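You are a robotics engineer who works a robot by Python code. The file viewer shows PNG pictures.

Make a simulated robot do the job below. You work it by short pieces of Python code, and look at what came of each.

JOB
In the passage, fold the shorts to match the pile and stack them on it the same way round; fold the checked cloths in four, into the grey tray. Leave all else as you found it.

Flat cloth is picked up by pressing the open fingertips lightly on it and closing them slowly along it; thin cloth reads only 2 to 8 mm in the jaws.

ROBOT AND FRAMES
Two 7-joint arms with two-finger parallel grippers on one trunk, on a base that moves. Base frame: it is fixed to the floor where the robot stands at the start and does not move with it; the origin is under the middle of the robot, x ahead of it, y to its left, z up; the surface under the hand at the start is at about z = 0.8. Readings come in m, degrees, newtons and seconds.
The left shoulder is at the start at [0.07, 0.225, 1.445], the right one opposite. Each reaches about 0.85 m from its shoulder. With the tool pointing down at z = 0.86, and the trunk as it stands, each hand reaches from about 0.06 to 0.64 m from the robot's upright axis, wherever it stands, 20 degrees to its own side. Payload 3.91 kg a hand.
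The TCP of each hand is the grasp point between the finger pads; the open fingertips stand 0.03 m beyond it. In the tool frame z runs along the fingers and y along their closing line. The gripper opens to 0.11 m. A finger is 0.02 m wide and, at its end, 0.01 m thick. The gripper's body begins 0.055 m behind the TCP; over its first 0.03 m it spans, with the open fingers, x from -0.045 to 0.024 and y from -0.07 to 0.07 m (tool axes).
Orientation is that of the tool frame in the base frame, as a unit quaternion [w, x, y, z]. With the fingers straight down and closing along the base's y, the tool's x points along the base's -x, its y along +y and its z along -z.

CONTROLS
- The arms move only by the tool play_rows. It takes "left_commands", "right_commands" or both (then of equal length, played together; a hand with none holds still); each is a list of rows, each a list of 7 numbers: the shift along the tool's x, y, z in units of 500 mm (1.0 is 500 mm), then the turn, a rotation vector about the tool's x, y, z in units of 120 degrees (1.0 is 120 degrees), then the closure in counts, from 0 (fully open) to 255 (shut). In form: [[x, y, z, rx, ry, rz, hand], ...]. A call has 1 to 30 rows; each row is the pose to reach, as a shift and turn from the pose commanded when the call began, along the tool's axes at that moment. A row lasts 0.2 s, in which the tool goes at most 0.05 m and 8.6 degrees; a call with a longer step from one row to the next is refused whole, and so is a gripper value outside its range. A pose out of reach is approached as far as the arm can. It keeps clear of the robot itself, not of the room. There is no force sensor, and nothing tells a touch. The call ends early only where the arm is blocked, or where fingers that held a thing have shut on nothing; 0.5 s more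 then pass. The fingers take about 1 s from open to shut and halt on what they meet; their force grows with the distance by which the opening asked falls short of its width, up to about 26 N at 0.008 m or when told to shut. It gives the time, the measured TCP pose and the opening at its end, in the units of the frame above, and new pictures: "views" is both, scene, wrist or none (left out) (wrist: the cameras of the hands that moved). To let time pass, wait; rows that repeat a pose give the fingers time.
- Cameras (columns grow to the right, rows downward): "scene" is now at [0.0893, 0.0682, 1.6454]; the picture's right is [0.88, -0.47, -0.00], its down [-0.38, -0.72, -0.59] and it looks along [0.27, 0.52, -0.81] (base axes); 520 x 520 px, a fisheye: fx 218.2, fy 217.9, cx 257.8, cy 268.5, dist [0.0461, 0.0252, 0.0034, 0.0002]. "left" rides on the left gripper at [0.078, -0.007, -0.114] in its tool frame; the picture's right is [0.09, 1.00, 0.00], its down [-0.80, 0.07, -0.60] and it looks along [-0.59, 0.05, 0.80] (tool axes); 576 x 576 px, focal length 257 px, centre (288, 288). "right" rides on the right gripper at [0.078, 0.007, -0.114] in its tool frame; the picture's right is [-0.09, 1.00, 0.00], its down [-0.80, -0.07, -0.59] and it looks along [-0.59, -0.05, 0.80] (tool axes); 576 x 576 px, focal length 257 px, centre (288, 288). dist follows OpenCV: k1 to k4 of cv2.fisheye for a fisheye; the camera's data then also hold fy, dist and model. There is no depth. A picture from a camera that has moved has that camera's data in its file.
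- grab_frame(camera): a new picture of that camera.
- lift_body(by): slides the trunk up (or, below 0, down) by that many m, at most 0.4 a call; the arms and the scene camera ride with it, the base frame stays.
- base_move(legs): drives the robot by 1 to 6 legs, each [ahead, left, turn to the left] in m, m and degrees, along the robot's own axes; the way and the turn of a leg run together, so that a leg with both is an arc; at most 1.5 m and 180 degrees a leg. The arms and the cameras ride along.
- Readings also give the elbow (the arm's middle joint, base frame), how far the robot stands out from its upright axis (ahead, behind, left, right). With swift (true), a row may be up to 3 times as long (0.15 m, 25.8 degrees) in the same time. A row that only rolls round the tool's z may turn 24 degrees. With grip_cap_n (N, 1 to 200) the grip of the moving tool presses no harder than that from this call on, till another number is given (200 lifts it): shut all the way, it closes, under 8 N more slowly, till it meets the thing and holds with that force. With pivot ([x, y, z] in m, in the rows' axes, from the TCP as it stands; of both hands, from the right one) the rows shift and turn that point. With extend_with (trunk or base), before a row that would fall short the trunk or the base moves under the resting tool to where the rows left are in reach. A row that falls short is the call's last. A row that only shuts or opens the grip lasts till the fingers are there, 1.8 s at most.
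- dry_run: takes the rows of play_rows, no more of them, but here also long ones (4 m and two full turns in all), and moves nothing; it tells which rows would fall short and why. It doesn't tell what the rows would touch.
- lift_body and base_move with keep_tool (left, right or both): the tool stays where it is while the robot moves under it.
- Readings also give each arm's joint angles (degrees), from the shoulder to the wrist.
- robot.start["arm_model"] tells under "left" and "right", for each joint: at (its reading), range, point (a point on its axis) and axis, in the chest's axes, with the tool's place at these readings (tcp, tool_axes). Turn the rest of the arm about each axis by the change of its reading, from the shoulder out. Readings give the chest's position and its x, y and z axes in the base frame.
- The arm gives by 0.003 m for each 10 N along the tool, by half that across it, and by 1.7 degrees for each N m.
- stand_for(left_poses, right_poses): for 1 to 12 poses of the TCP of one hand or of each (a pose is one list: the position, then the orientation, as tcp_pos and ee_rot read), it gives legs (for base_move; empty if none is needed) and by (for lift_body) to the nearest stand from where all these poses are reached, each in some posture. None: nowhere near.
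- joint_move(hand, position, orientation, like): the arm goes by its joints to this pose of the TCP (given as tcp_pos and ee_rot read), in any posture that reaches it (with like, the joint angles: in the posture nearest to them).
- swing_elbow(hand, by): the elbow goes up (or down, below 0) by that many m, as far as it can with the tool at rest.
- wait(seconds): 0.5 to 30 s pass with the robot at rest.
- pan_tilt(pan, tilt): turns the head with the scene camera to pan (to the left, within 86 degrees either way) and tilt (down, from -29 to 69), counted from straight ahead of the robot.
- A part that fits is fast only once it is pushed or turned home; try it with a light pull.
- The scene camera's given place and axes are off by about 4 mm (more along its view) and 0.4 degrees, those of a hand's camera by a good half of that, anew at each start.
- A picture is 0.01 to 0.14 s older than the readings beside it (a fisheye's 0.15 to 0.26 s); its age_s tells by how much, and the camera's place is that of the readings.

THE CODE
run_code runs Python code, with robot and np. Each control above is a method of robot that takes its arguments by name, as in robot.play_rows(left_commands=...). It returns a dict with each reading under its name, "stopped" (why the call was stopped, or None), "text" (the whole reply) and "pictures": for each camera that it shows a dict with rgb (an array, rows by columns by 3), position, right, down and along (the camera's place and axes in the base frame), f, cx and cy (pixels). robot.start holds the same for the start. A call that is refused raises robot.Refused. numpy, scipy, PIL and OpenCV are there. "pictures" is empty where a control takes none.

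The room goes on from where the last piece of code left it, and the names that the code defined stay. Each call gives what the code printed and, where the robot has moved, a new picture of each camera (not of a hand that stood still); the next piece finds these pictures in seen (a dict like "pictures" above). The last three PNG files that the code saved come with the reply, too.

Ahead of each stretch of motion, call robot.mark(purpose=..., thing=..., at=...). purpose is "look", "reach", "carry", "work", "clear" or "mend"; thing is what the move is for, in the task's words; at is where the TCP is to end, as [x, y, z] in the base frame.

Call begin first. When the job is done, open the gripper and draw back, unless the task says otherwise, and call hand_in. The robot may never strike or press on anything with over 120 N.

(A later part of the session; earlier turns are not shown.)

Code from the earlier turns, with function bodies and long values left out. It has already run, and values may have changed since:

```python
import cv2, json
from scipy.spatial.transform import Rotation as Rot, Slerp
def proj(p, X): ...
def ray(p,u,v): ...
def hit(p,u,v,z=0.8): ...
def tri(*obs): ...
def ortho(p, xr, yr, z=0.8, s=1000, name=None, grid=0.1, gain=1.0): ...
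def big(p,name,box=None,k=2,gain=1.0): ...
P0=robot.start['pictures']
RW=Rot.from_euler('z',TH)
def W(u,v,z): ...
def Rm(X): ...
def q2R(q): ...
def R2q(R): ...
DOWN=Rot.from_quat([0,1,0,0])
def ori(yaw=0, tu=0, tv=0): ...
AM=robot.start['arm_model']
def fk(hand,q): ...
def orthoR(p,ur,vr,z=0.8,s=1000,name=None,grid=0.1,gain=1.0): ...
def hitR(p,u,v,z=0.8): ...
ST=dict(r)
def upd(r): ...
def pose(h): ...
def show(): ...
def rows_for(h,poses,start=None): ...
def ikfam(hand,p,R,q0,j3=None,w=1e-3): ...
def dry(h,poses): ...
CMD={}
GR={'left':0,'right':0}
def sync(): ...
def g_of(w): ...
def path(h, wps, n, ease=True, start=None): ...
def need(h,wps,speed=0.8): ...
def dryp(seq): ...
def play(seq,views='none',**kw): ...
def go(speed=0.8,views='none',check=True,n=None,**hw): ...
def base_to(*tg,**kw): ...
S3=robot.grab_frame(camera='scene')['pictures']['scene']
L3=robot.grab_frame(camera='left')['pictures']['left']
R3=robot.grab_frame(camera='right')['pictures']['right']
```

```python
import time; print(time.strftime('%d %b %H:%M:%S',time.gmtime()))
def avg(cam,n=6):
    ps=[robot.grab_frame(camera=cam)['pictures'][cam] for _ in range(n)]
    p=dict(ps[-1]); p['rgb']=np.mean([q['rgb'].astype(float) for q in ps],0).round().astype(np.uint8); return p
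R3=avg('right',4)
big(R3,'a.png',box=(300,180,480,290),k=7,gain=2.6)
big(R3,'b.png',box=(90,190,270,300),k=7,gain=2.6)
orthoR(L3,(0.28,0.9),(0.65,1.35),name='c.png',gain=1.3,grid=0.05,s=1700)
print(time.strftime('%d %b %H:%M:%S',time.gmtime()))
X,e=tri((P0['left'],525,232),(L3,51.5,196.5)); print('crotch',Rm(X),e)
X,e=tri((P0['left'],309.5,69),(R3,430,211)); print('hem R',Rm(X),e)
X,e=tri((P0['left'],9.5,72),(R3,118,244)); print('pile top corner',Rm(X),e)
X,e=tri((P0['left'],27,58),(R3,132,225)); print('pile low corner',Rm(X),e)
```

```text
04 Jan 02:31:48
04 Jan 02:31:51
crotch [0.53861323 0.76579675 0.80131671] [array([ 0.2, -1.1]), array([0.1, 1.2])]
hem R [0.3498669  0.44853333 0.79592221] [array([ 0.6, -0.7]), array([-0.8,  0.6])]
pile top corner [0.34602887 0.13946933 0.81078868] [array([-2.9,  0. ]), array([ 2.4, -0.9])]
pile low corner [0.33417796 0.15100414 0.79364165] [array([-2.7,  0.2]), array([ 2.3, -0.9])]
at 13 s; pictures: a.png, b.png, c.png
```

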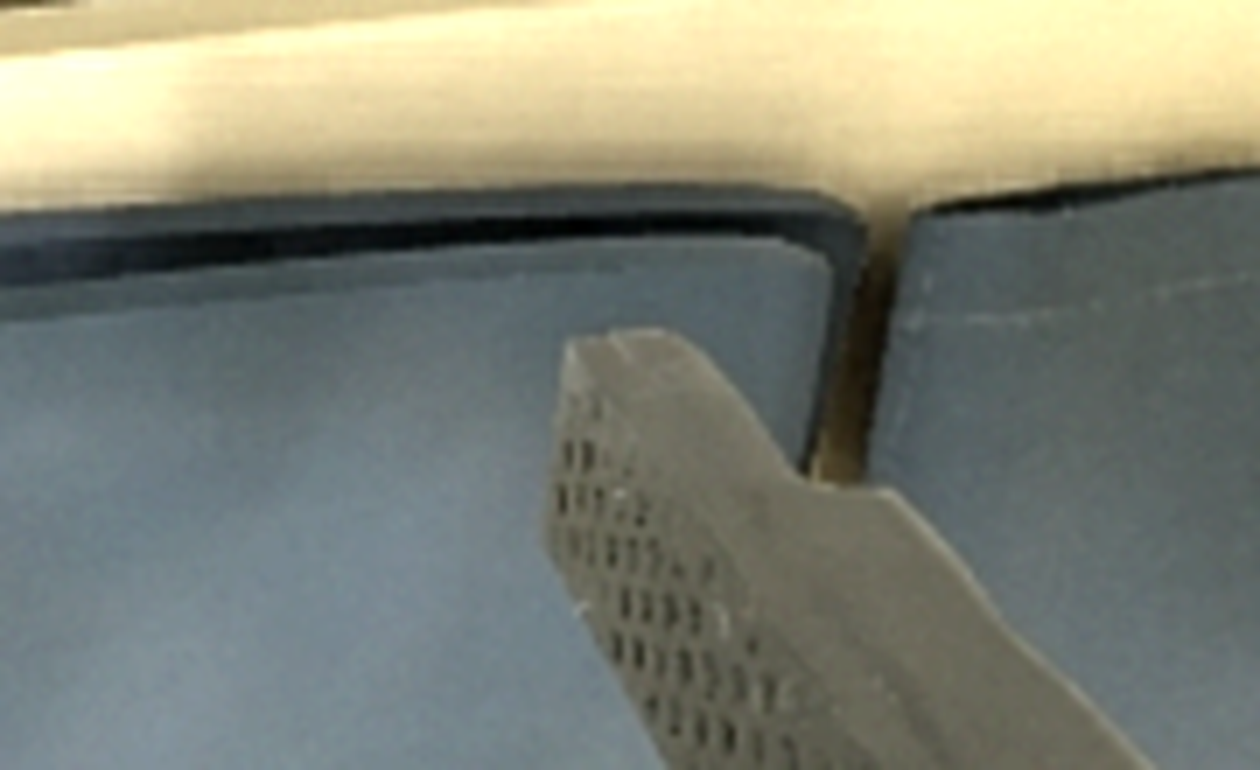

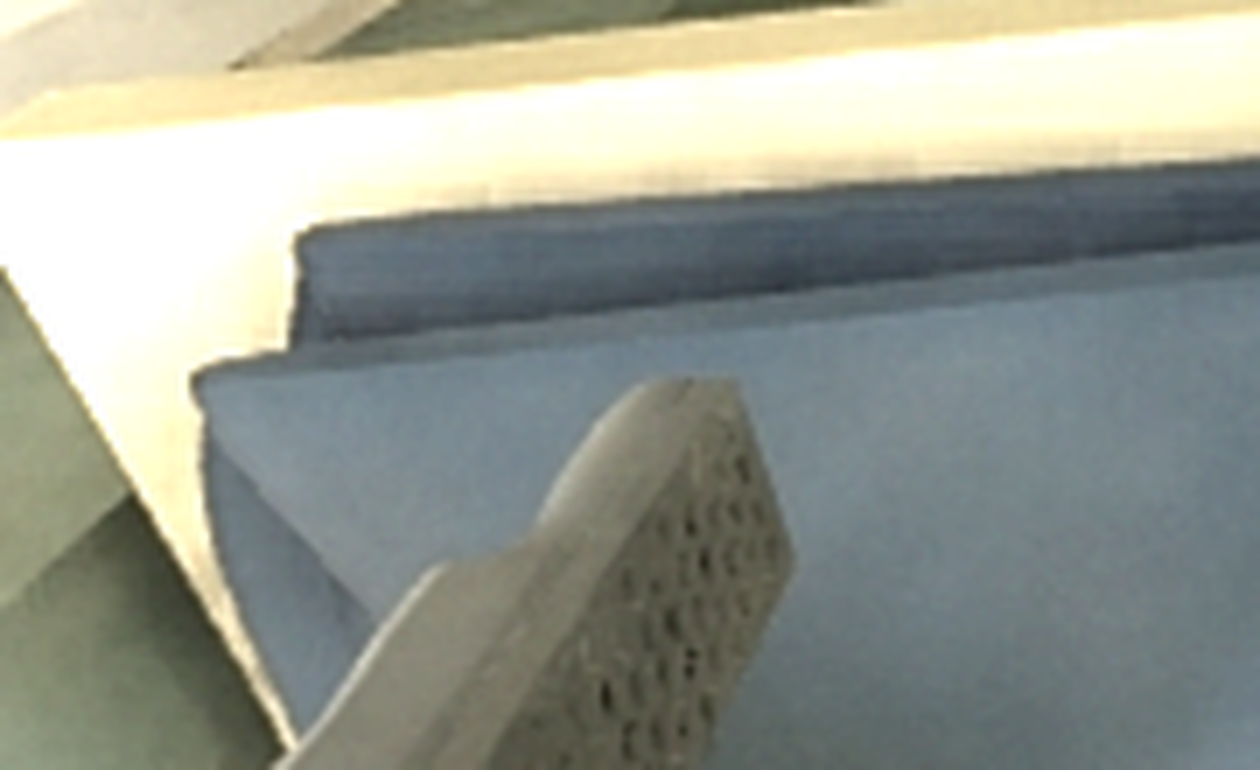

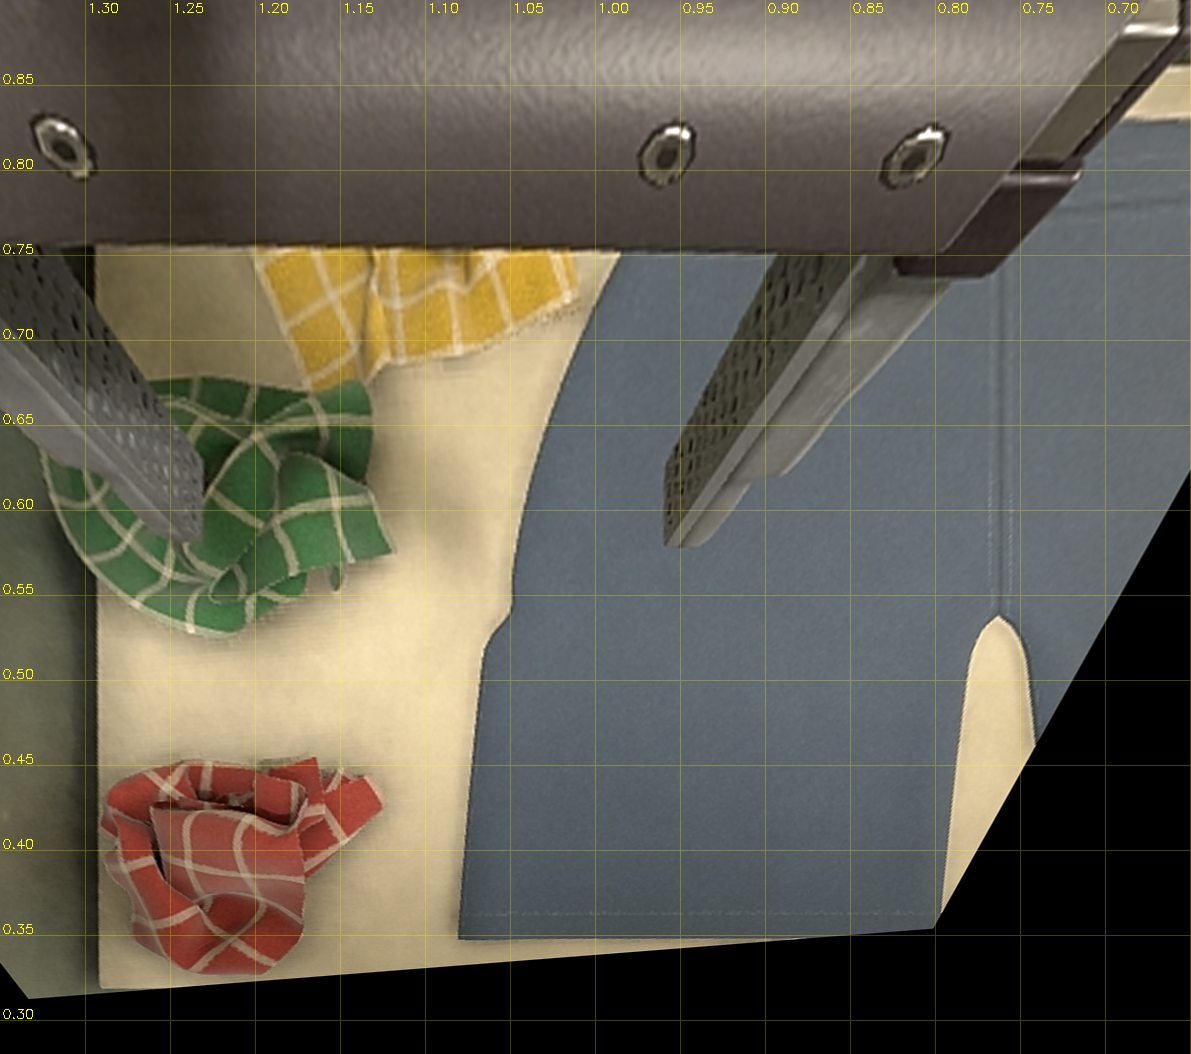

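```python
def rel2base(stand,P,R):
    # a room pose, as it would lie from 'stand'=(u,v,hd,chest z), moved to the present stand
    u0,v0,hd,zc=stand; b=ST['robot x, y, heading']
    Ra=Rot.from_euler('z',hd+6.5,degrees=True); Rb=Rot.from_euler('z',b[2],degrees=True)
    d=Ra.inv().apply(W(*P)-W(u0,v0,0)); d[2]+=ST['chest position'][2]-zc
    return Rb.apply(d)+np.array([b[0],b[1],0]), Rb*Ra.inv()*R
import re
def short(t): return re.sub(r'; with extend_with.*?in reach\)',')',t).replace(' (1 is at the shoulder)','')
def test(h,stand,poses,pre=[]):
    ps=list(pre)+[rel2base(stand,P,R)+(0,) for P,R in poses]
    return short(dry(h,ps))
for u0 in (0.12,0.16,0.20):
  for zc in (1.445,1.38,1.32):
    for hd in (0,-12):
        s=(u0,0.90,hd,zc)
        print(s)
        print('   L',test('left',s,[((0.7,0.95,0.92),ori(0,10)),((0.80,0.94,0.83),ori(0,10)),((0.80,0.90,0.93),ori(0,10))]))
        print('   R',test('right',s,[((0.42,0.8,0.92),ori(0)),((0.40,1.0,0.88),ori(0)),((0.375,1.055,0.83),ori(0)),((0.375,0.92,0.96),ori(0))]))
```

```text
(0.12, 0.9, 0, 1.445)
   L left hand would fall short: row 2, 3 (row 2: the arm is stretched; short by 0.086 m and 0.0 degrees; the last pose is in reach with the trunk moved by -0.15 m)
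   R right hand would fall short: row 3 (row 3: the arm would meet the robot's body; short by 0.023 m and 0.0 degrees; another posture of the arm reaches the last pose)
(0.12, 0.9, -12, 1.445)
   L left hand would fall short: row 2, 3 (row 2: the arm is stretched; short by 0.044 m and 0.0 degrees; another posture of the arm reaches the last pose)
   R right hand would fall short: row 2, 3, 4 (row 2: the arm would meet the robot's body; short by 0.005 m and 0.0 degrees; another posture of the arm reaches the last pose)
(0.12, 0.9, 0, 1.38)
   L left hand would fall short: row 2, 3 (row 2: the arm is stretched; short by 0.051 m and 0.0 degrees; the last pose is in reach with the trunk moved by -0.05 m)
   R right hand would fall short: row 3 (row 3: the arm would meet the robot's body; short by 0.004 m and 0.0 degrees; another posture of the arm reaches the last pose)
(0.12, 0.9, -12, 1.38)
   L left hand would fall short: row 2 (row 2: the arm is stretched; short by 0.007 m and 0.0 degrees; another posture of the arm reaches the last pose)
   R right hand would fall short: row 2, 3, 4 (row 2: the arm would meet the robot's body; short by 0.009 m and 0.0 degrees; another posture of the arm reaches the last pose)
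(0.12, 0.9, 0, 1.32)
   L left hand would fall short: row 2, 3 (row 2: the arm is stretched; short by 0.02 m and 0.0 degrees; another posture of the arm reaches the last pose)
   R right hand would fall short: row 2, 3, 4 (row 2: joint 5, 7 at its end; short by 0.206 m and 0.0 degrees; another posture of the arm reaches the last pose)
(0.12, 0.9, -12, 1.32)
   L every row is in reach
   R right hand would fall short: row 2, 3, 4 (row 2: the arm would meet the robot's body; short by 0.031 m and 0.0 degrees; another posture of the arm reaches the last pose)
(0.16, 0.9, 0, 1.445)
   L left hand would fall short: row 2, 3 (row 2: the arm is stretched; short by 0.054 m and 0.0 degrees; the last pose is in reach with the trunk moved by -0.15 m)
   R right hand would fall short: row 3 (row 3: the arm would meet the robot's body; short by 0.007 m and 0.0 degrees; another posture of the arm reaches the last pose)
(0.16, 0.9, -12, 1.445)
   L left hand would fall short: row 2 (row 2: the arm is stretched; short by 0.017 m and 0.0 degrees; another posture of the arm reaches the last pose)
   R right hand would fall short: row 3 (row 3: the arm would meet the robot's body; short by 0.052 m and 0.0 degrees; another posture of the arm reaches the last pose)
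(0.16, 0.9, 0, 1.38)
   L left hand would fall short: row 2 (row 2: the arm is stretched; short by 0.017 m and 0.0 degrees; another posture of the arm reaches the last pose)
   R every row is in reach
(0.16, 0.9, -12, 1.38)
   L every row is in reach
   R right hand would fall short: row 3 (row 3: the arm would meet the robot's body; short by 0.042 m and 0.0 degrees; another posture of the arm reaches the last pose)
(0.16, 0.9, 0, 1.32)
   L every row is in reach
   R right hand would fall short: row 1, 2, 3, 4 (row 1: joint 5, 7 at its end; short by 0.028 m and 0.0 degrees; the last pose is in reach with the trunk moved by -0.55 m)
(0.16, 0.9, -12, 1.32)
   L every row is in reach
   R right hand would fall short: row 2, 3, 4 (row 2: the arm would meet the robot's body; short by 0.018 m and 0.0 degrees; another posture of the arm reaches the last pose)
(0.2, 0.9, 0, 1.445)
   L left hand would fall short: row 2, 3 (row 2: the arm is stretched; short by 0.028 m and 0.0 degrees; another posture of the arm reaches the last pose)
   R every row is in reach
(0.2, 0.9, -12, 1.445)
   L every row is in reach
   R right hand would fall short: row 3 (row 3: the arm would meet the robot's body; short by 0.03 m and 0.0 degrees; another posture of the arm reaches the last pose)
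(0.2, 0.9, 0, 1.38)
   L every row is in reach
   R every row is in reach
(0.2, 0.9, -12, 1.38)
   L every row is in reach
   R right hand would fall short: row 3 (row 3: the arm would meet the robot's body; short by 0.014 m and 0.0 degrees; another posture of the arm reaches the last pose)
(0.2, 0.9, 0, 1.32)
   L every row is in reach
   R right hand would fall short: row 1, 2, 3, 4 (row 1: joint 5, 7 at its end; short by 0.043 m and 0.0 degrees; the last pose is in reach with the trunk moved by -0.6 m)
(0.2, 0.9, -12, 1.32)
   L every row is in reach
   R right hand would fall short: row 3, 4 (row 3: the arm would meet the robot's body; short by 0.039 m and 0.0 degrees; the last pose is in reach with the trunk moved by -0.6 m)
at 13 s; pictures: scene
```

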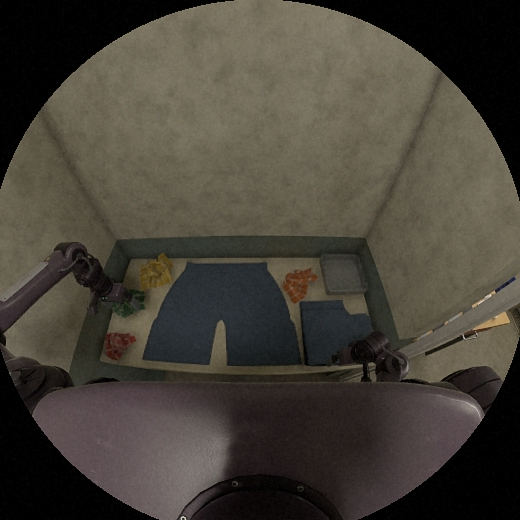

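```python
def jac(hand,q):
    m=AM[hand]; R=np.eye(3); t=np.zeros(3); pts=[]; axs=[]
    for i in range(7):
        p=np.array(m['point'][i]); a=np.array(m['axis'][i]); a=a/np.linalg.norm(a)
        pts.append(R@p+t); axs.append(R@a)
        Ri=Rot.from_rotvec(a*np.radians(q[i]-m['at'][i])).as_matrix()
        t=R@(p-Ri@p)+t; R=R@Ri
    tcp=R@np.array(m['tcp'])+t; pts=np.array(pts); axs=np.array(axs)
    return tcp,Rot.from_matrix(R@np.array(m['tool_axes']).T),pts,np.vstack([np.cross(axs,tcp-pts).T,axs.T])
def track(hand,q,p,R,it=40):
    q=np.array(q,float); rg=np.array(AM[hand]['range'])
    for _ in range(it):
        a,B,pts,J=jac(hand,q); e=np.r_[p-a,(R*B.inv()).as_rotvec()*0.3]; J=J.copy(); J[3:]*=0.3
        if np.linalg.norm(e)<2e-4: break
        if np.linalg.norm(e)>0.03: e*=0.03/np.linalg.norm(e)
        free=np.ones(7,bool)
        for k in range(3):
            Jf=J*free; dq=np.degrees(Jf.T@np.linalg.solve(Jf@Jf.T+1e-4*np.eye(6),e))
            bad=((q+dq<rg[:,0]+1)|(q+dq>rg[:,1]-1))&free
            if not bad.any(): break
            free&=~bad
        q=np.clip(q+dq,rg[:,0]+1,rg[:,1]-1)
    a,B,pts,J=jac(hand,q); return q,np.linalg.norm(p-a),pts
def stand_now():
    b=ST['robot x, y, heading']; c=Rm([b[0],b[1],0]); return (c[0],c[1],b[2]-6.5,ST['chest position'][2])
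def toC(stand,P,R):
    Ra=Rot.from_euler('z',stand[2],degrees=True)
    return Ra.inv().apply(np.array(P)-[stand[0]+0.004,stand[1],stand[3]-0.003]), Ra.inv()*RW.inv()*R
def fromC(stand,X): return Rot.from_euler('z',stand[2],degrees=True).apply(X)+[stand[0]+0.004,stand[1],stand[3]]
def sim(hand,steps,q=None,pr=True):
    # steps: (stand,P_room,R); straight moves in the chest frame
    q=np.array(ST[hand+'_joint angles'] if q is None else q,float); out=[]
    for stand,P,R in steps:
        p1,R1=toC(stand,P,R); p0,R0,_,_=jac(hand,q); sl=Slerp([0,1],Rot.concatenate([R0,R1]))
        n=int(max(np.linalg.norm(p1-p0)/0.03,(R0.inv()*R1).magnitude()/0.12))+1; em=0
        for t in np.arange(1,n+1)/n:
            q,e,pts=track(hand,q,p0+(p1-p0)*t,sl(t)); em=max(em,e)
        if pr: print(' ',hand,np.round(P,3),'q',q.round(0).astype(int),'err %.3f'%em,'elbow',fromC(stand,pts[3]).round(2),'wrist',fromC(stand,pts[4]).round(2))
    return q
s0=(0,0,-6.4,1.4448)
sim('right',[(s0,Rm([0.25,-0.30,0.93]),DOWN)],q=robot.start['right_joint angles'])
s1=stand_now(); s2=(0.19,0.91,0,1.38); s3=(0.19,0.60,0,1.38)
print(s1)
sim('left',[(s2,(0.76,0.94,0.93),ori(0,10)),(s2,(0.80,0.94,0.83),ori(0,10)),(s2,(0.80,0.91,0.93),ori(0,10)),(s3,(0.80,0.60,0.93),ori(0,10)),(s3,(0.80,0.58,0.85),ori(0,10,20))])
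for q0 in (None,[48,-60,68,91,70,-8,-99]):
  sim('right',[(s2,(0.40,1.0,0.92),ori(0)),(s2,(0.375,1.055,0.83),ori(0)),(s2,(0.375,0.92,0.96),ori(0)),(s3,(0.375,0.61,0.96),ori(0)),(s3,(0.375,0.47,0.85),ori(0,0,30))],q=q0)
print(AM['right']['axis'],AM['left']['axis'])
```

```text
right [ 0.214 -0.326  0.93 ] q [-30 -10  28 116 -51 -82  22] err 0.000 elbow [-0.08 -0.18  1.18] wrist [ 0.14 -0.35  1.13]
(np.float64(0.07985002337982508), np.float64(0.6124979459281814), -0.7999999999999998, 1.4444)
  left [0.76 0.94 0.93] q [ 62   8 -76  53 -70 -33 124] err 0.000 elbow [0.53 1.16 1.24] wrist [0.74 0.97 1.19]
  left [0.8  0.94 0.83] q [ 55 -13 -45   5 -31 -42  63] err 0.000 elbow [0.51 1.05 1.23] wrist [0.74 0.99 1.07]
  left [0.8  0.91 0.93] q [ 64  -6 -72  28 -64 -33 110] err 0.000 elbow [0.53 1.08 1.26] wrist [0.77 0.95 1.18]
  left [0.8  0.6  0.93] q [ 64  -6 -72  28 -64 -33 110] err 0.000 elbow [0.53 0.77 1.26] wrist [0.77 0.64 1.18]
  left [0.8  0.58 0.85] q [ 52 -22 -46   9  -7 -65  50] err 0.022 elbow [0.48 0.7  1.22] wrist [0.7  0.57 1.08]
  right [0.4  1.   0.92] q [ -6   3 -58 104 -26 -99  83] err 0.000 elbow [0.24 0.69 1.08] wrist [0.39 0.93 1.1 ]
  right [0.375 1.055 0.83 ] q [  3  -3 -71  80 -21 -83  92] err 0.000 elbow [0.28 0.72 1.08] wrist [0.38 0.98 1.03]
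  right [0.375 0.92  0.96 ] q [ -19   13  -50  124  -28 -104   78] err 0.000 elbow [0.18 0.63 1.1 ] wrist [0.36 0.85 1.14]
  right [0.375 0.61  0.96 ] q [ -19   13  -50  124  -28 -104   78] err 0.000 elbow [0.18 0.32 1.1 ] wrist [0.36 0.54 1.14]
  right [0.375 0.47  0.85 ] q [-38  -8  19 110 -81 -57  55] err 0.000 elbow [0.09 0.41 1.13] wrist [0.34 0.31 1.03]
  right [0.4  1.   0.92] q [-33 -22 -51  97  79 -52 -39] err 0.054 elbow [0.12 0.81 1.14] wrist [0.33 1.01 1.13]
  right [0.375 1.055 0.83 ] q [-17 -22 -60  69  71 -63  -9] err 0.000 elbow [0.19 0.81 1.12] wrist [0.31 1.07 1.06]
  right [0.375 0.92  0.96 ] q [  28   17 -105  119   78 -113   28] err 0.000 elbow [0.39 0.61 1.12] wrist [0.31 0.89 1.12]
  right [0.375 0.61  0.96 ] q [  28   17 -105  119   78 -113   28] err 0.000 elbow [0.39 0.3  1.12] wrist [0.31 0.58 1.12]
  right [0.375 0.47  0.85 ] q [-40   3  11 112 -74 -49  62] err 0.000 elbow [0.08 0.35 1.14] wrist [0.35 0.31 1.03]
[[0.0, -1.0, -0.0017], [-0.9999, 0.0, 0.0154], [-0.0153, 0.1308, -0.9913], [-0.2363, -0.9638, -0.1235], [0.1602, 0.0868, -0.9833], [0.4782, -0.8782, 0.0004], [0.0047, 0.0021, -1.0]] [[0.0, -1.0, -0.0017], [0.6636, -0.0012, 0.7481], [-0.1473, -0.9806, 0.129], [-0.3425, -0.0718, -0.9368], [-0.1597, -0.9781, 0.1333], [-0.987, 0.1605, -0.0045], [-0.0049, -0.0024, 1.0]]
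at 13 s; pictures: none, as the robot has not moved
```

```python
s2=(0.19,0.91,0,1.35); s3=(0.19,0.54,0,1.35)
TL=10
qL=sim('left',[(s2,(0.775,0.935,0.92),ori(0,TL)),(s2,(0.812,0.94,0.83),ori(0,TL)),(s2,(0.812,0.92,0.92),ori(0,TL)),(s3,(0.812,0.60,0.85),ori(0,TL,15))])
qR=sim('right',[(s2,(0.385,1.03,0.91),ori(0)),(s2,(0.366,1.055,0.83),ori(0)),(s2,(0.366,0.93,0.95),ori(0)),(s3,(0.366,0.49,0.85),ori(0,0,30))])
print(test('right',s2,[((0.385,1.03,0.91),ori(0)),((0.366,1.055,0.83),ori(0)),((0.366,0.93,0.95),ori(0))]))
print(test('left',s2,[((0.775,0.935,0.92),ori(0,TL)),((0.812,0.94,0.83),ori(0,TL)),((0.812,0.92,0.92),ori(0,TL))]))
print(dryp({'right':path('right',[rel2base(s2,(0.385,1.03,0.91),ori(0))+(g_of(.04),),rel2base(s2,(0.366,1.055,0.83),ori(0))+(g_of(.04),),rel2base(s2,(0.366,0.93,0.95),ori(0))+(g_of(.04),)],28),
 'left':path('left',[rel2base(s2,(0.775,0.935,0.92),ori(0,TL))+(g_of(.04),),rel2base(s2,(0.812,0.94,0.83),ori(0,TL))+(g_of(.04),),rel2base(s2,(0.812,0.92,0.92),ori(0,TL))+(g_of(.04),)],28)}))
```

```text
left [0.775 0.935 0.92 ] q [ 65   6 -76  50 -72 -32 124] err 0.000 elbow [0.53 1.14 1.23] wrist [0.75 0.97 1.18]
  left [0.812 0.94  0.83 ] q [ 60 -13 -51   4 -41 -39  74] err 0.000 elbow [0.52 1.05 1.22] wrist [0.76 0.99 1.08]
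  left [0.812 0.92  0.92 ] q [ 69  -5 -79  27 -67 -25 114] err 0.000 elbow [0.54 1.08 1.25] wrist [0.78 0.95 1.18]
  left [0.812 0.6   0.85 ] q [ 61 -15 -57   4 -41 -52  77] err 0.000 elbow [0.52 0.67 1.22] wrist [0.76 0.59 1.09]
  right [0.385 1.03  0.91 ] q [  -5   -2  -61  102  -27 -102   87] err 0.000 elbow [0.24 0.71 1.05] wrist [0.38 0.96 1.09]
  right [0.366 1.055 0.83 ] q [  1  -2 -70  86 -24 -89  94] err 0.000 elbow [0.27 0.71 1.05] wrist [0.37 0.98 1.02]
  right [0.366 0.93  0.95 ] q [ -19   11  -52  125  -29 -108   80] err 0.000 elbow [0.18 0.64 1.06] wrist [0.35 0.86 1.12]
  right [0.366 0.49  0.85 ] q [-45  -2  -2 118 -62 -59  58] err 0.000 elbow [0.06 0.32 1.12] wrist [0.33 0.33 1.02]
every row is in reach
every row is in reach
every row is in reach
at 13 s; pictures: scene
```

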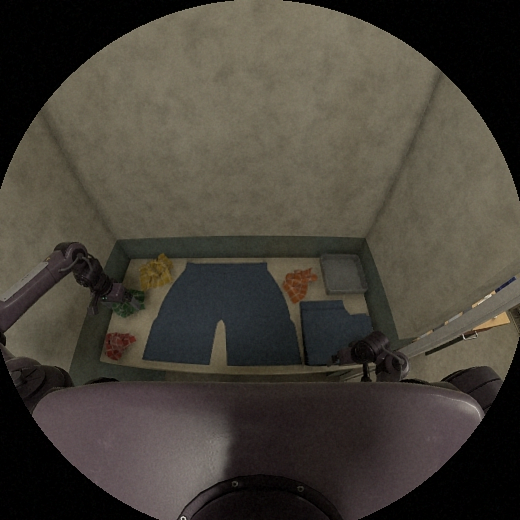

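```python
s2=(0.195,0.91,0,1.335); TL=12
robot.mark(purpose='reach',thing='the shorts: left waist corner and left hem corner',at=list(W(0.775,0.935,0.915)))
go(left=[rel2base(s2,(0.775,0.935,0.915),ori(0,TL))+(g_of(.04),)], right=[rel2base(s2,(0.385,1.03,0.905),ori(0))+(g_of(.04),)])
show()
upd(robot.lift_body(by=s2[3]-ST['chest position'][2])); sync(); show()
```

```text
left room [0.6588 0.6276 1.0244] z [ 0.21 -0.   -0.98] x [-0.98  0.01 -0.21] open 0.0401 elbow [0.43 0.86 1.33] [66.7, 7.7, -80.8, 56.0, -71.3, -30.5, 130.1]
right room [0.2707 0.7284 1.0147] z [-0. -0. -1.] x [-1.    0.01  0.  ] open 0.0405 elbow [0.12 0.41 1.15] [-6.6, -1.4, -61.1, 104.4, -28.6, -104.1, 88.8]
base [0.08  0.612] -0.8 chest z 1.4441 out [0.61, 0.26, 0.32, 0.29] stopped None t 17.6
left room [0.6589 0.6277 0.9165] z [ 0.21 -0.   -0.98] x [-0.98  0.01 -0.21] open 0.0401 elbow [0.43 0.86 1.22] [67.4, 7.7, -82.0, 56.1, -71.0, -29.4, 130.7]
right room [0.2702 0.7281 0.9061] z [-0. -0. -1.] x [-1.    0.01  0.  ] open 0.0405 elbow [0.12 0.41 1.04] [-6.9, -1.6, -60.6, 104.4, -29.9, -104.2, 89.6]
base [0.08  0.612] -0.8 chest z 1.3352 out [0.61, 0.26, 0.32, 0.29] stopped None t 19.5
at 20 s; pictures: scene, right, left
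```

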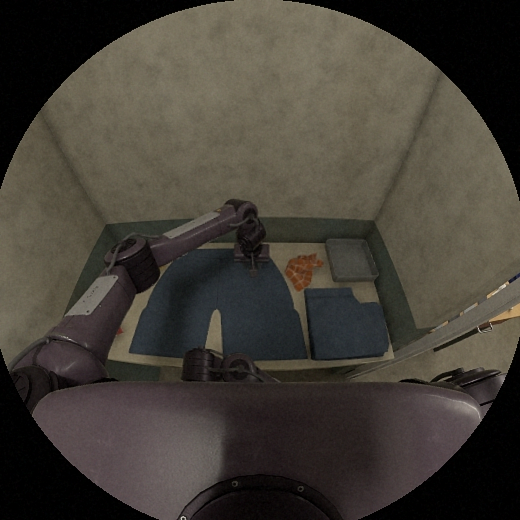

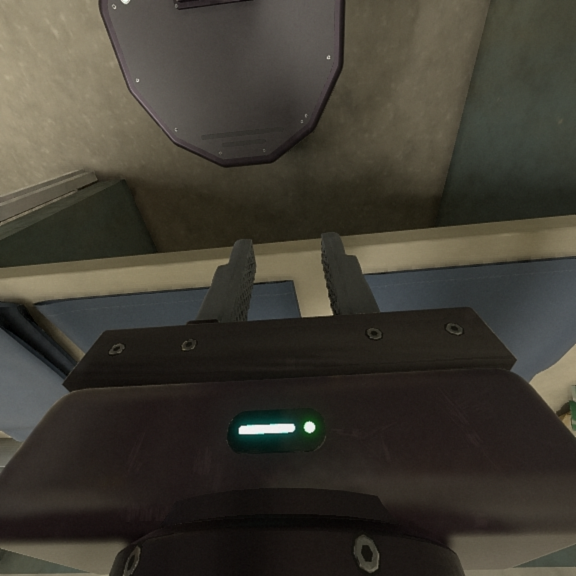

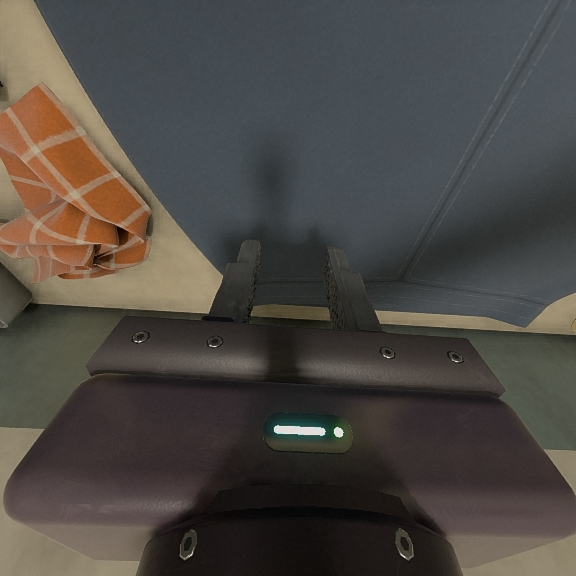

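```python
A=dict(seen)
r=base_to(s2[:3]); show()
B={c:robot.grab_frame(camera=c)['pictures'][c] for c in ('left','right','scene')}
orthoR(A['scene'],(0.25,0.95),(0.05,1.35),name='a.png',gain=1.7,grid=0.05)
orthoR(B['left'],(0.65,0.9),(0.8,1.15),name='b.png',gain=1.5,grid=0.025,s=3000)
orthoR(B['right'],(0.28,0.53),(0.9,1.25),name='c.png',gain=1.5,grid=0.025,s=3000)
```

```text
legs [[0.111, 0.299, 0.8]]
left room [0.7702 0.9337 0.9155] z [ 0.21  0.   -0.98] x [-0.98 -0.   -0.21] open 0.0401 elbow [0.54 1.16 1.22] [67.3, 7.6, -82.0, 56.0, -71.0, -29.4, 130.7]
right room [0.3807 1.0289 0.9057] z [-0. -0. -1.] x [-1. -0.  0.] open 0.0405 elbow [0.23 0.71 1.04] [-6.9, -1.7, -60.6, 104.3, -29.9, -104.2, 89.5]
base [0.19  0.909] 0.3 chest z 1.3352 out [0.61, 0.26, 0.32, 0.29] stopped None t 22.3
at 22 s; pictures: scene, right, left, a.png, b.png, c.png
```

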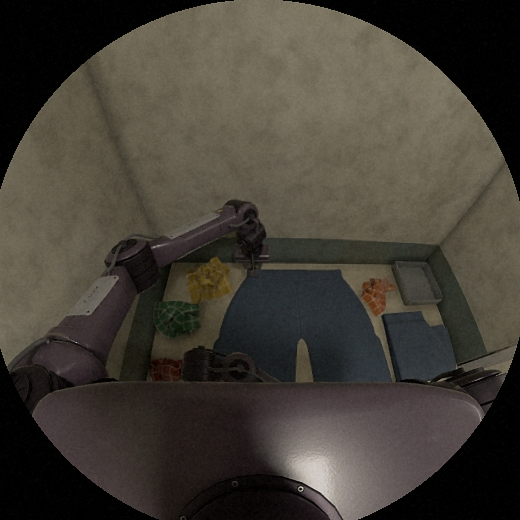

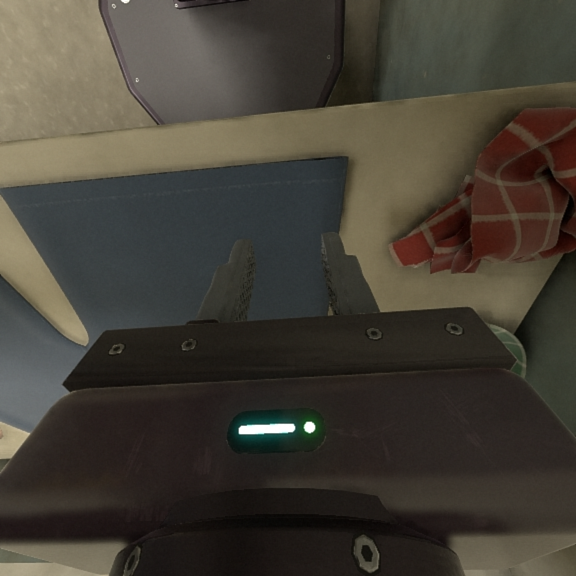

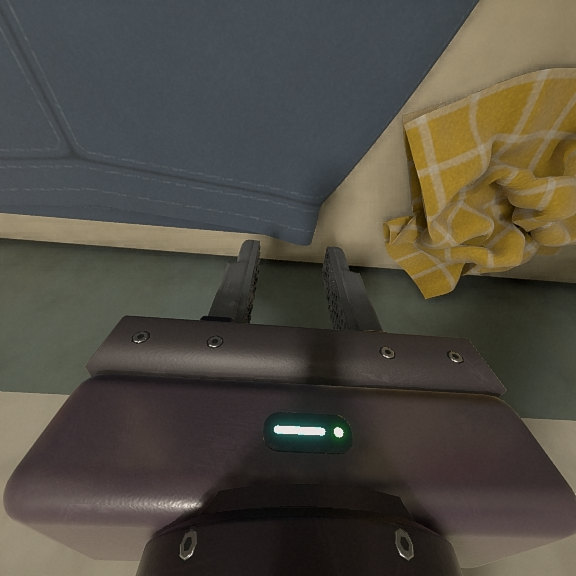

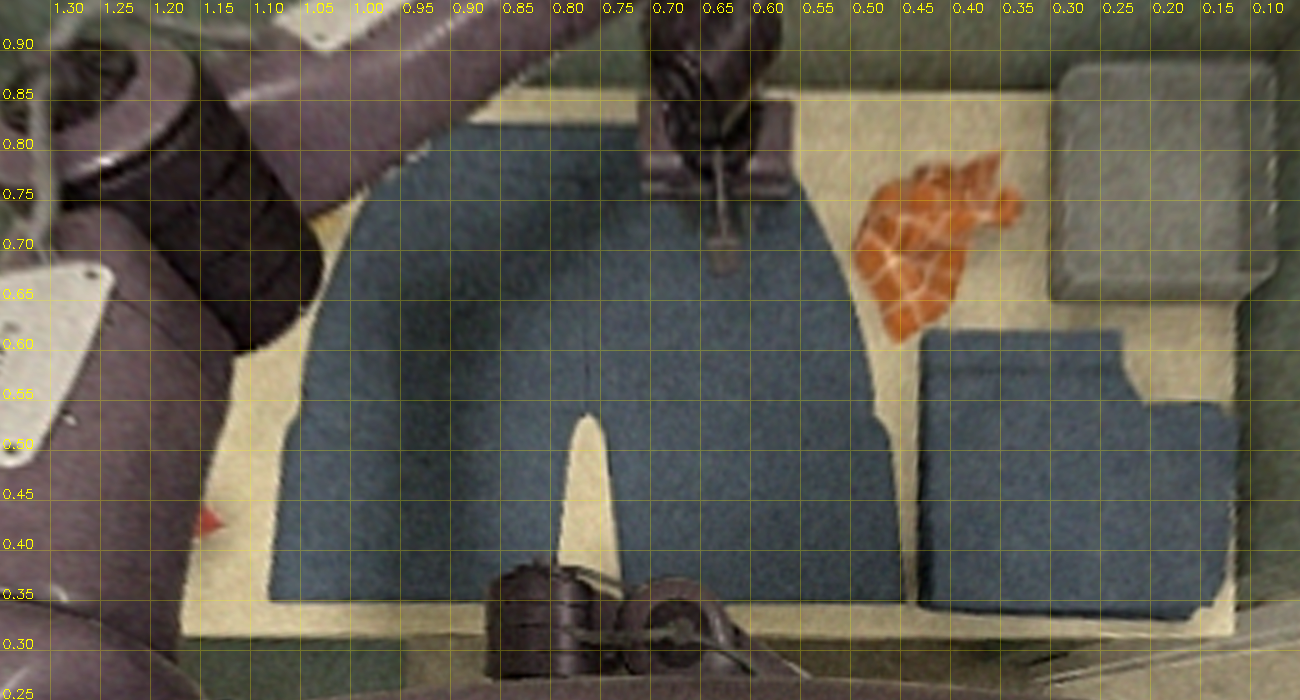

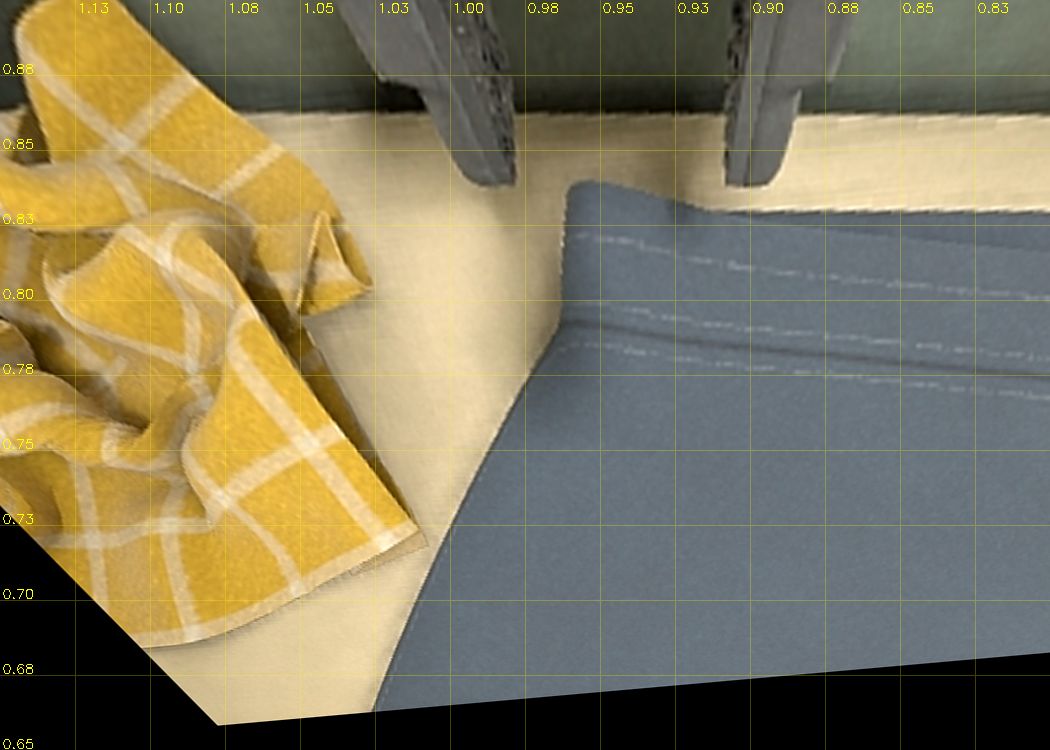

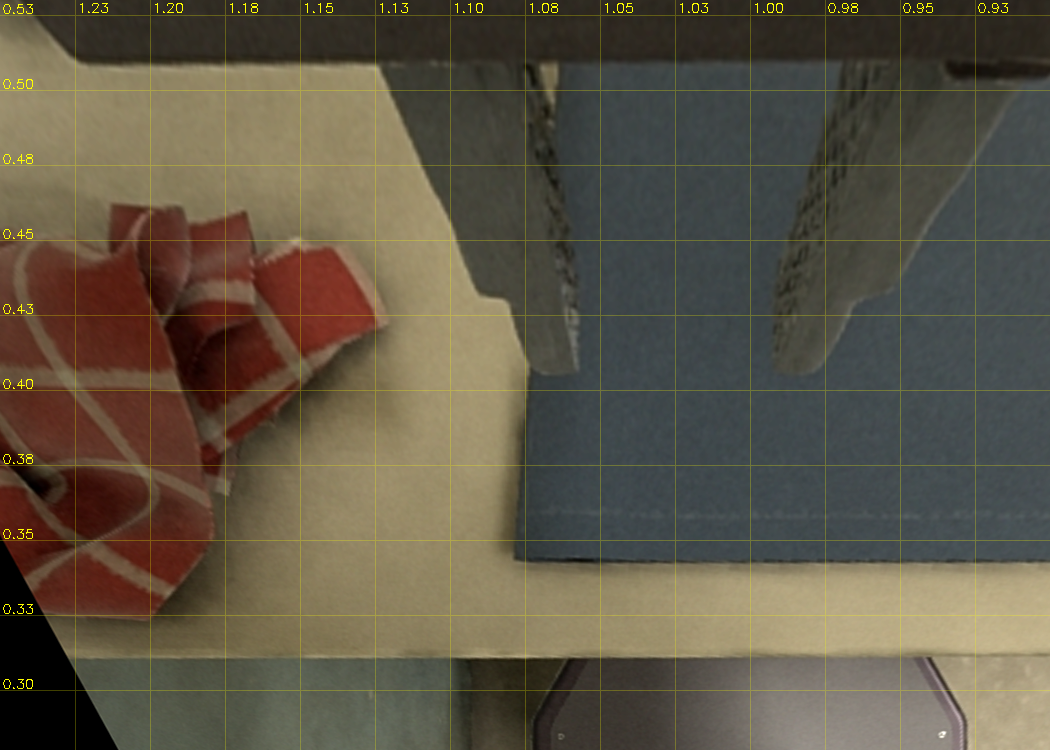

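```python
robot.mark(purpose='reach',thing='the shorts: left waist corner and left hem corner',at=list(W(0.808,0.936,0.83)))
r=go(left=[(W(0.803,0.936,0.852),ori(0,TL),g_of(.04))], right=[(W(0.361,1.051,0.852),ori(0),g_of(.04))],speed=0.5)
show()
C={c:robot.grab_frame(camera=c)['pictures'][c] for c in ('left','right')}
def sweep(p,q,ur,vr,zs=np.arange(0.785,0.82,0.001),s=2000):
    out=[]
    for z in zs:
        a=orthoR(p,ur,vr,z=z,s=s,grid=0).astype(float).mean(2); b=orthoR(q,ur,vr,z=z,s=s,grid=0).astype(float).mean(2)
        a=cv2.GaussianBlur(a,(0,0),1.5)-cv2.GaussianBlur(a,(0,0),8); b=cv2.GaussianBlur(b,(0,0),1.5)-cv2.GaussianBlur(b,(0,0),8)
        out.append((a*b).sum()/np.sqrt((a*a).sum()*(b*b).sum()))
    i=int(np.argmax(out)); return round(zs[i],4),round(out[i],2)
print('near edge',sweep(B['right'],C['right'],(0.30,0.33),(0.95,1.15)))
print('hem',sweep(B['right'],C['right'],(0.335,0.37),(0.93,1.01)))
print('far edge',sweep(B['left'],C['left'],(0.845,0.875),(0.72,0.84)))
print('seam',sweep(B['left'],C['left'],(0.72,0.81),(0.74,0.85)))
orthoR(C['left'],(0.65,0.9),(0.8,1.15),name='b.png',gain=1.5,grid=0.025,s=3000)
orthoR(C['right'],(0.28,0.53),(0.9,1.25),name='c.png',gain=1.5,grid=0.025,s=3000)
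```

```text
left room [0.8038 0.9358 0.8519] z [ 0.21  0.   -0.98] x [-0.98 -0.   -0.21] open 0.0401 elbow [0.53 1.1  1.21] [64.5, -3.6, -85.3, 29.4, -58.6, -22.9, 114.6]
right room [0.3604 1.0509 0.8519] z [-0. -0. -1.] x [-1. -0.  0.] open 0.0405 elbow [0.26 0.71 1.04] [-1.6, -1.3, -68.1, 93.6, -27.1, -94.7, 95.3]
base [0.19  0.909] 0.3 chest z 1.3352 out [0.65, 0.26, 0.28, 0.29] stopped None t 23.7
near edge (np.float64(0.785), np.float64(0.68))
hem (np.float64(0.803), np.float64(0.94))
far edge (np.float64(0.796), np.float64(0.98))
seam (np.float64(0.785), np.float64(0.15))
at 24 s; pictures: scene, right, left, b.png, c.png
```

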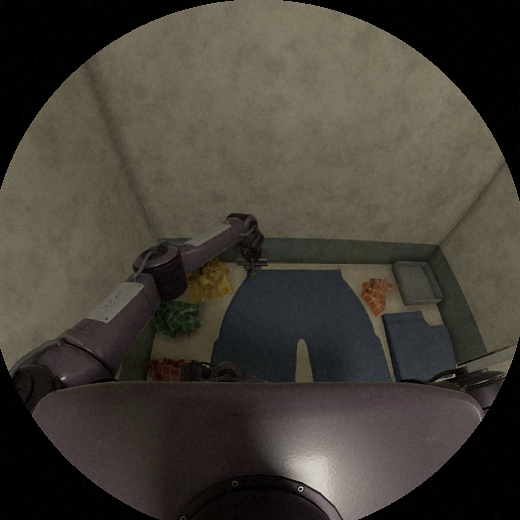

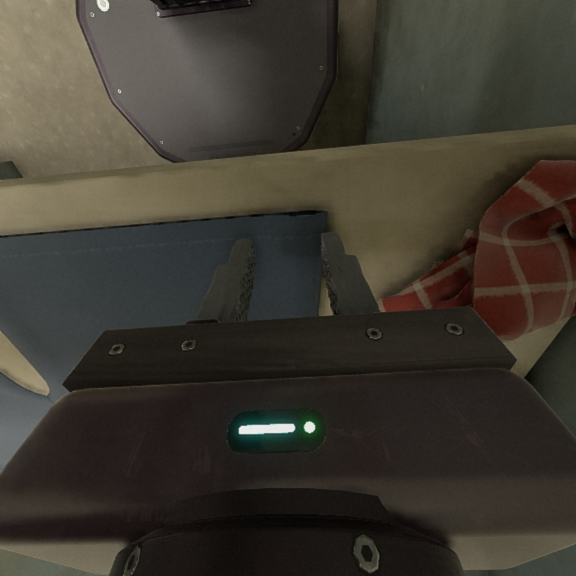

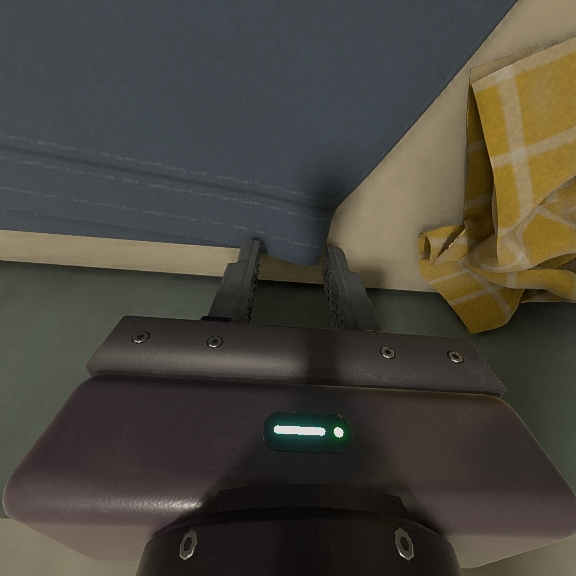

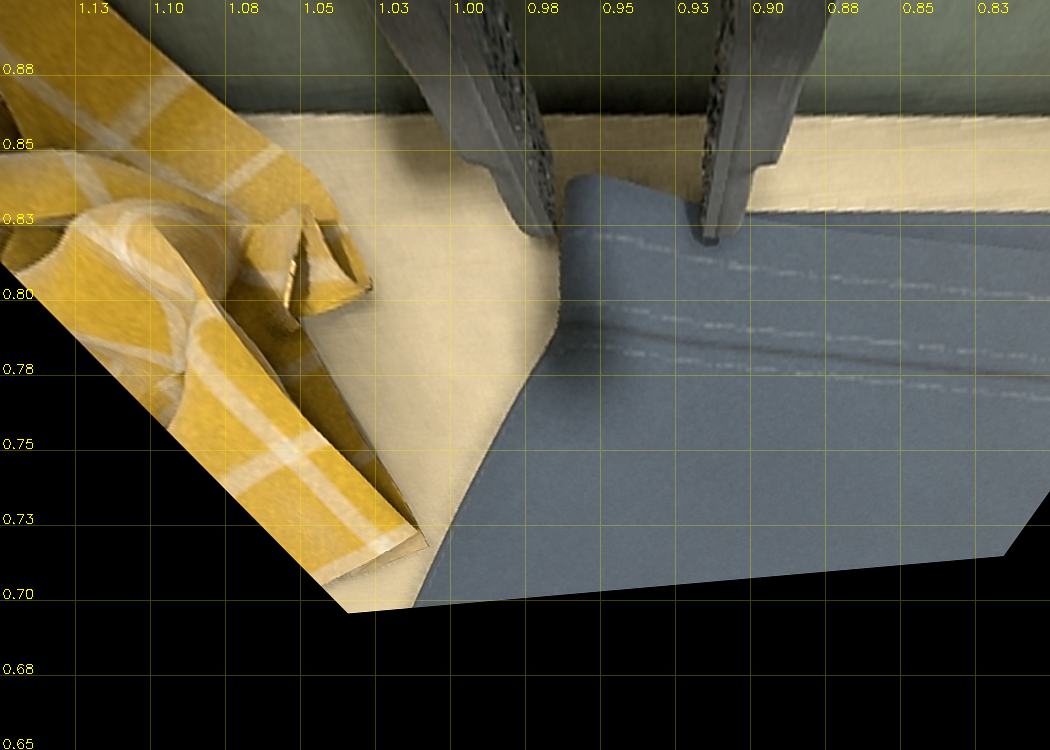

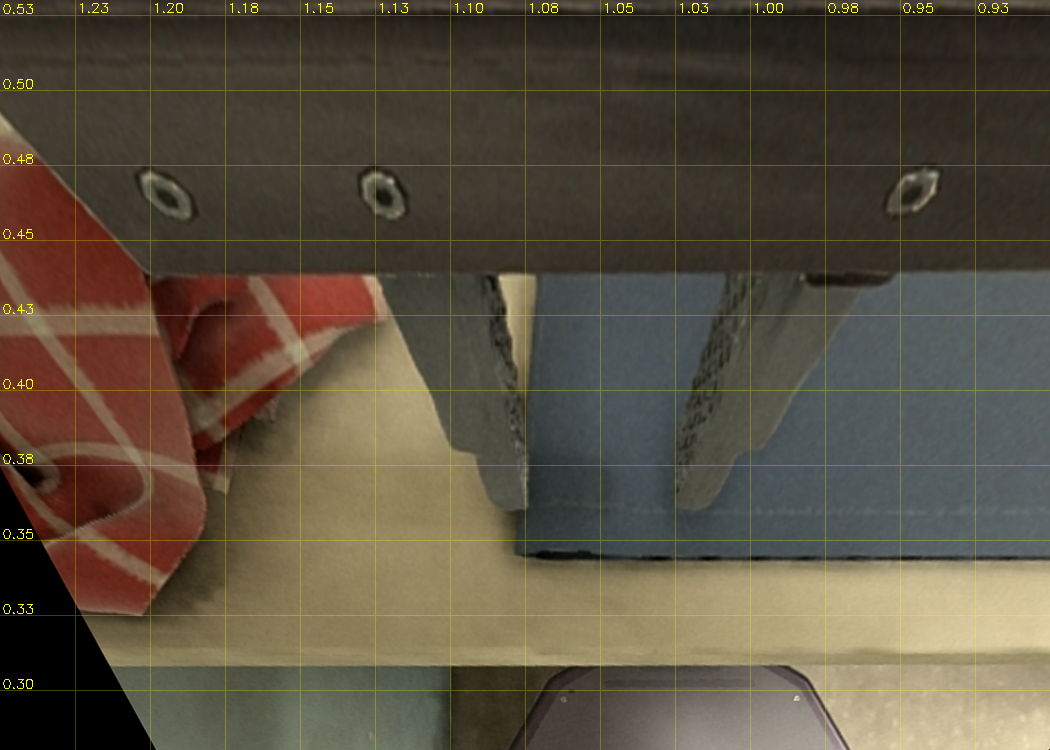

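```python
r=go(left=[(W(0.803,0.935,0.830),ori(0,TL),g_of(.04))], right=[(W(0.361,1.050,0.829),ori(0),g_of(.04))],n=4)
show()
```

```text
left room [0.804  0.9345 0.834 ] z [ 0.21 -0.   -0.98] x [-0.98 -0.   -0.21] open 0.0398 elbow [0.52 1.08 1.2 ] [63.1, -8.0, -85.5, 20.3, -55.2, -20.7, 109.9]
right room [0.3607 1.0503 0.8323] z [ 0.   -0.01 -1.  ] x [-1. -0. -0.] open 0.0396 elbow [0.27 0.71 1.04] [0.0, -0.8, -69.3, 90.3, -26.2, -91.4, 95.6]
base [0.19 0.91] 0.3 chest z 1.3353 out [0.65, 0.26, 0.29, 0.29] stopped None t 25.5
at 26 s; pictures: scene, right, left
```

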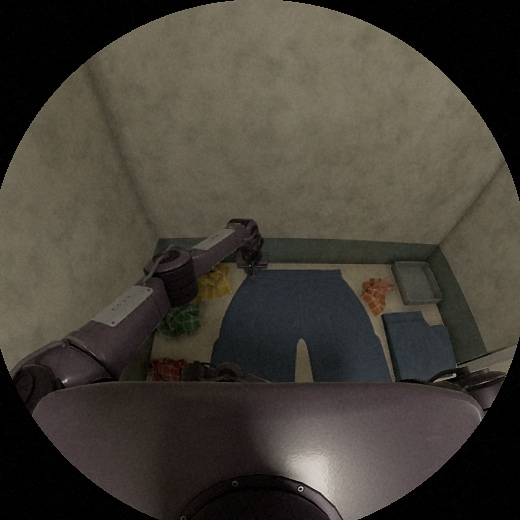

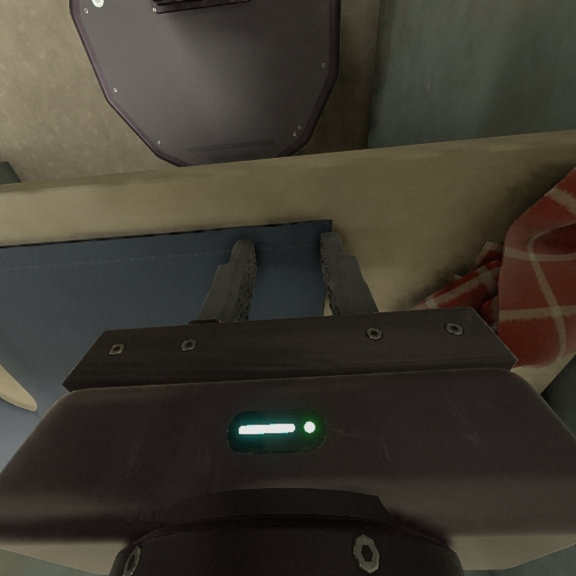

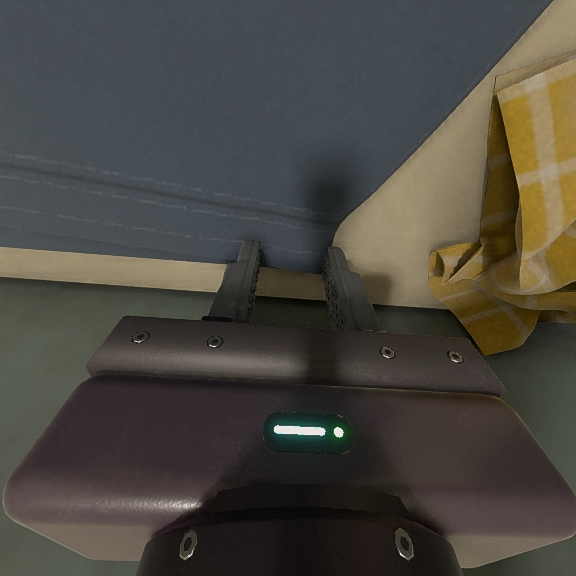

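```python
def closing(h,w0,dz=0.0,step=0.005,n=None):
    p,R=CMD[h]; ws=list(np.arange(w0-step,0.0119,-step))
    if n: ws=list(np.linspace(w0,0.012,n+1)[1:])
    ws+=[0,0]
    return [(p+[0,0,dz*min(1,(i+1)/2)],R,g_of(w)) for i,w in enumerate(ws)]
robot.mark(purpose='work',thing='the shorts: pinch the two left corners',at=list(CMD['left'][0]))
r=play({'left':closing('left',0.04,0.0015),'right':closing('right',0.04,0.001)},views='wrist')
show()
big(r['pictures']['left'],'a.png',box=(180,160,400,340),k=4,gain=1.6)
big(r['pictures']['right'],'b.png',box=(180,160,400,340),k=4,gain=2)
```

```text
left room [0.8038 0.9321 0.8343] z [ 0.21 -0.   -0.98] x [-0.98  0.   -0.21] open 0.0097 elbow [0.52 1.07 1.2 ] [63.2, -8.3, -85.4, 19.9, -55.3, -20.6, 109.7]
right room [0.3614 1.0492 0.8326] z [ 0.   -0.01 -1.  ] x [-1. -0. -0.] open 0.0074 elbow [0.27 0.71 1.04] [0.0, -0.7, -69.4, 90.5, -26.0, -91.5, 95.7]
base [0.19  0.909] 0.3 chest z 1.3353 out [0.65, 0.26, 0.29, 0.29] stopped None t 33.1
at 33 s; pictures: scene, right, left, a.png, b.png
```

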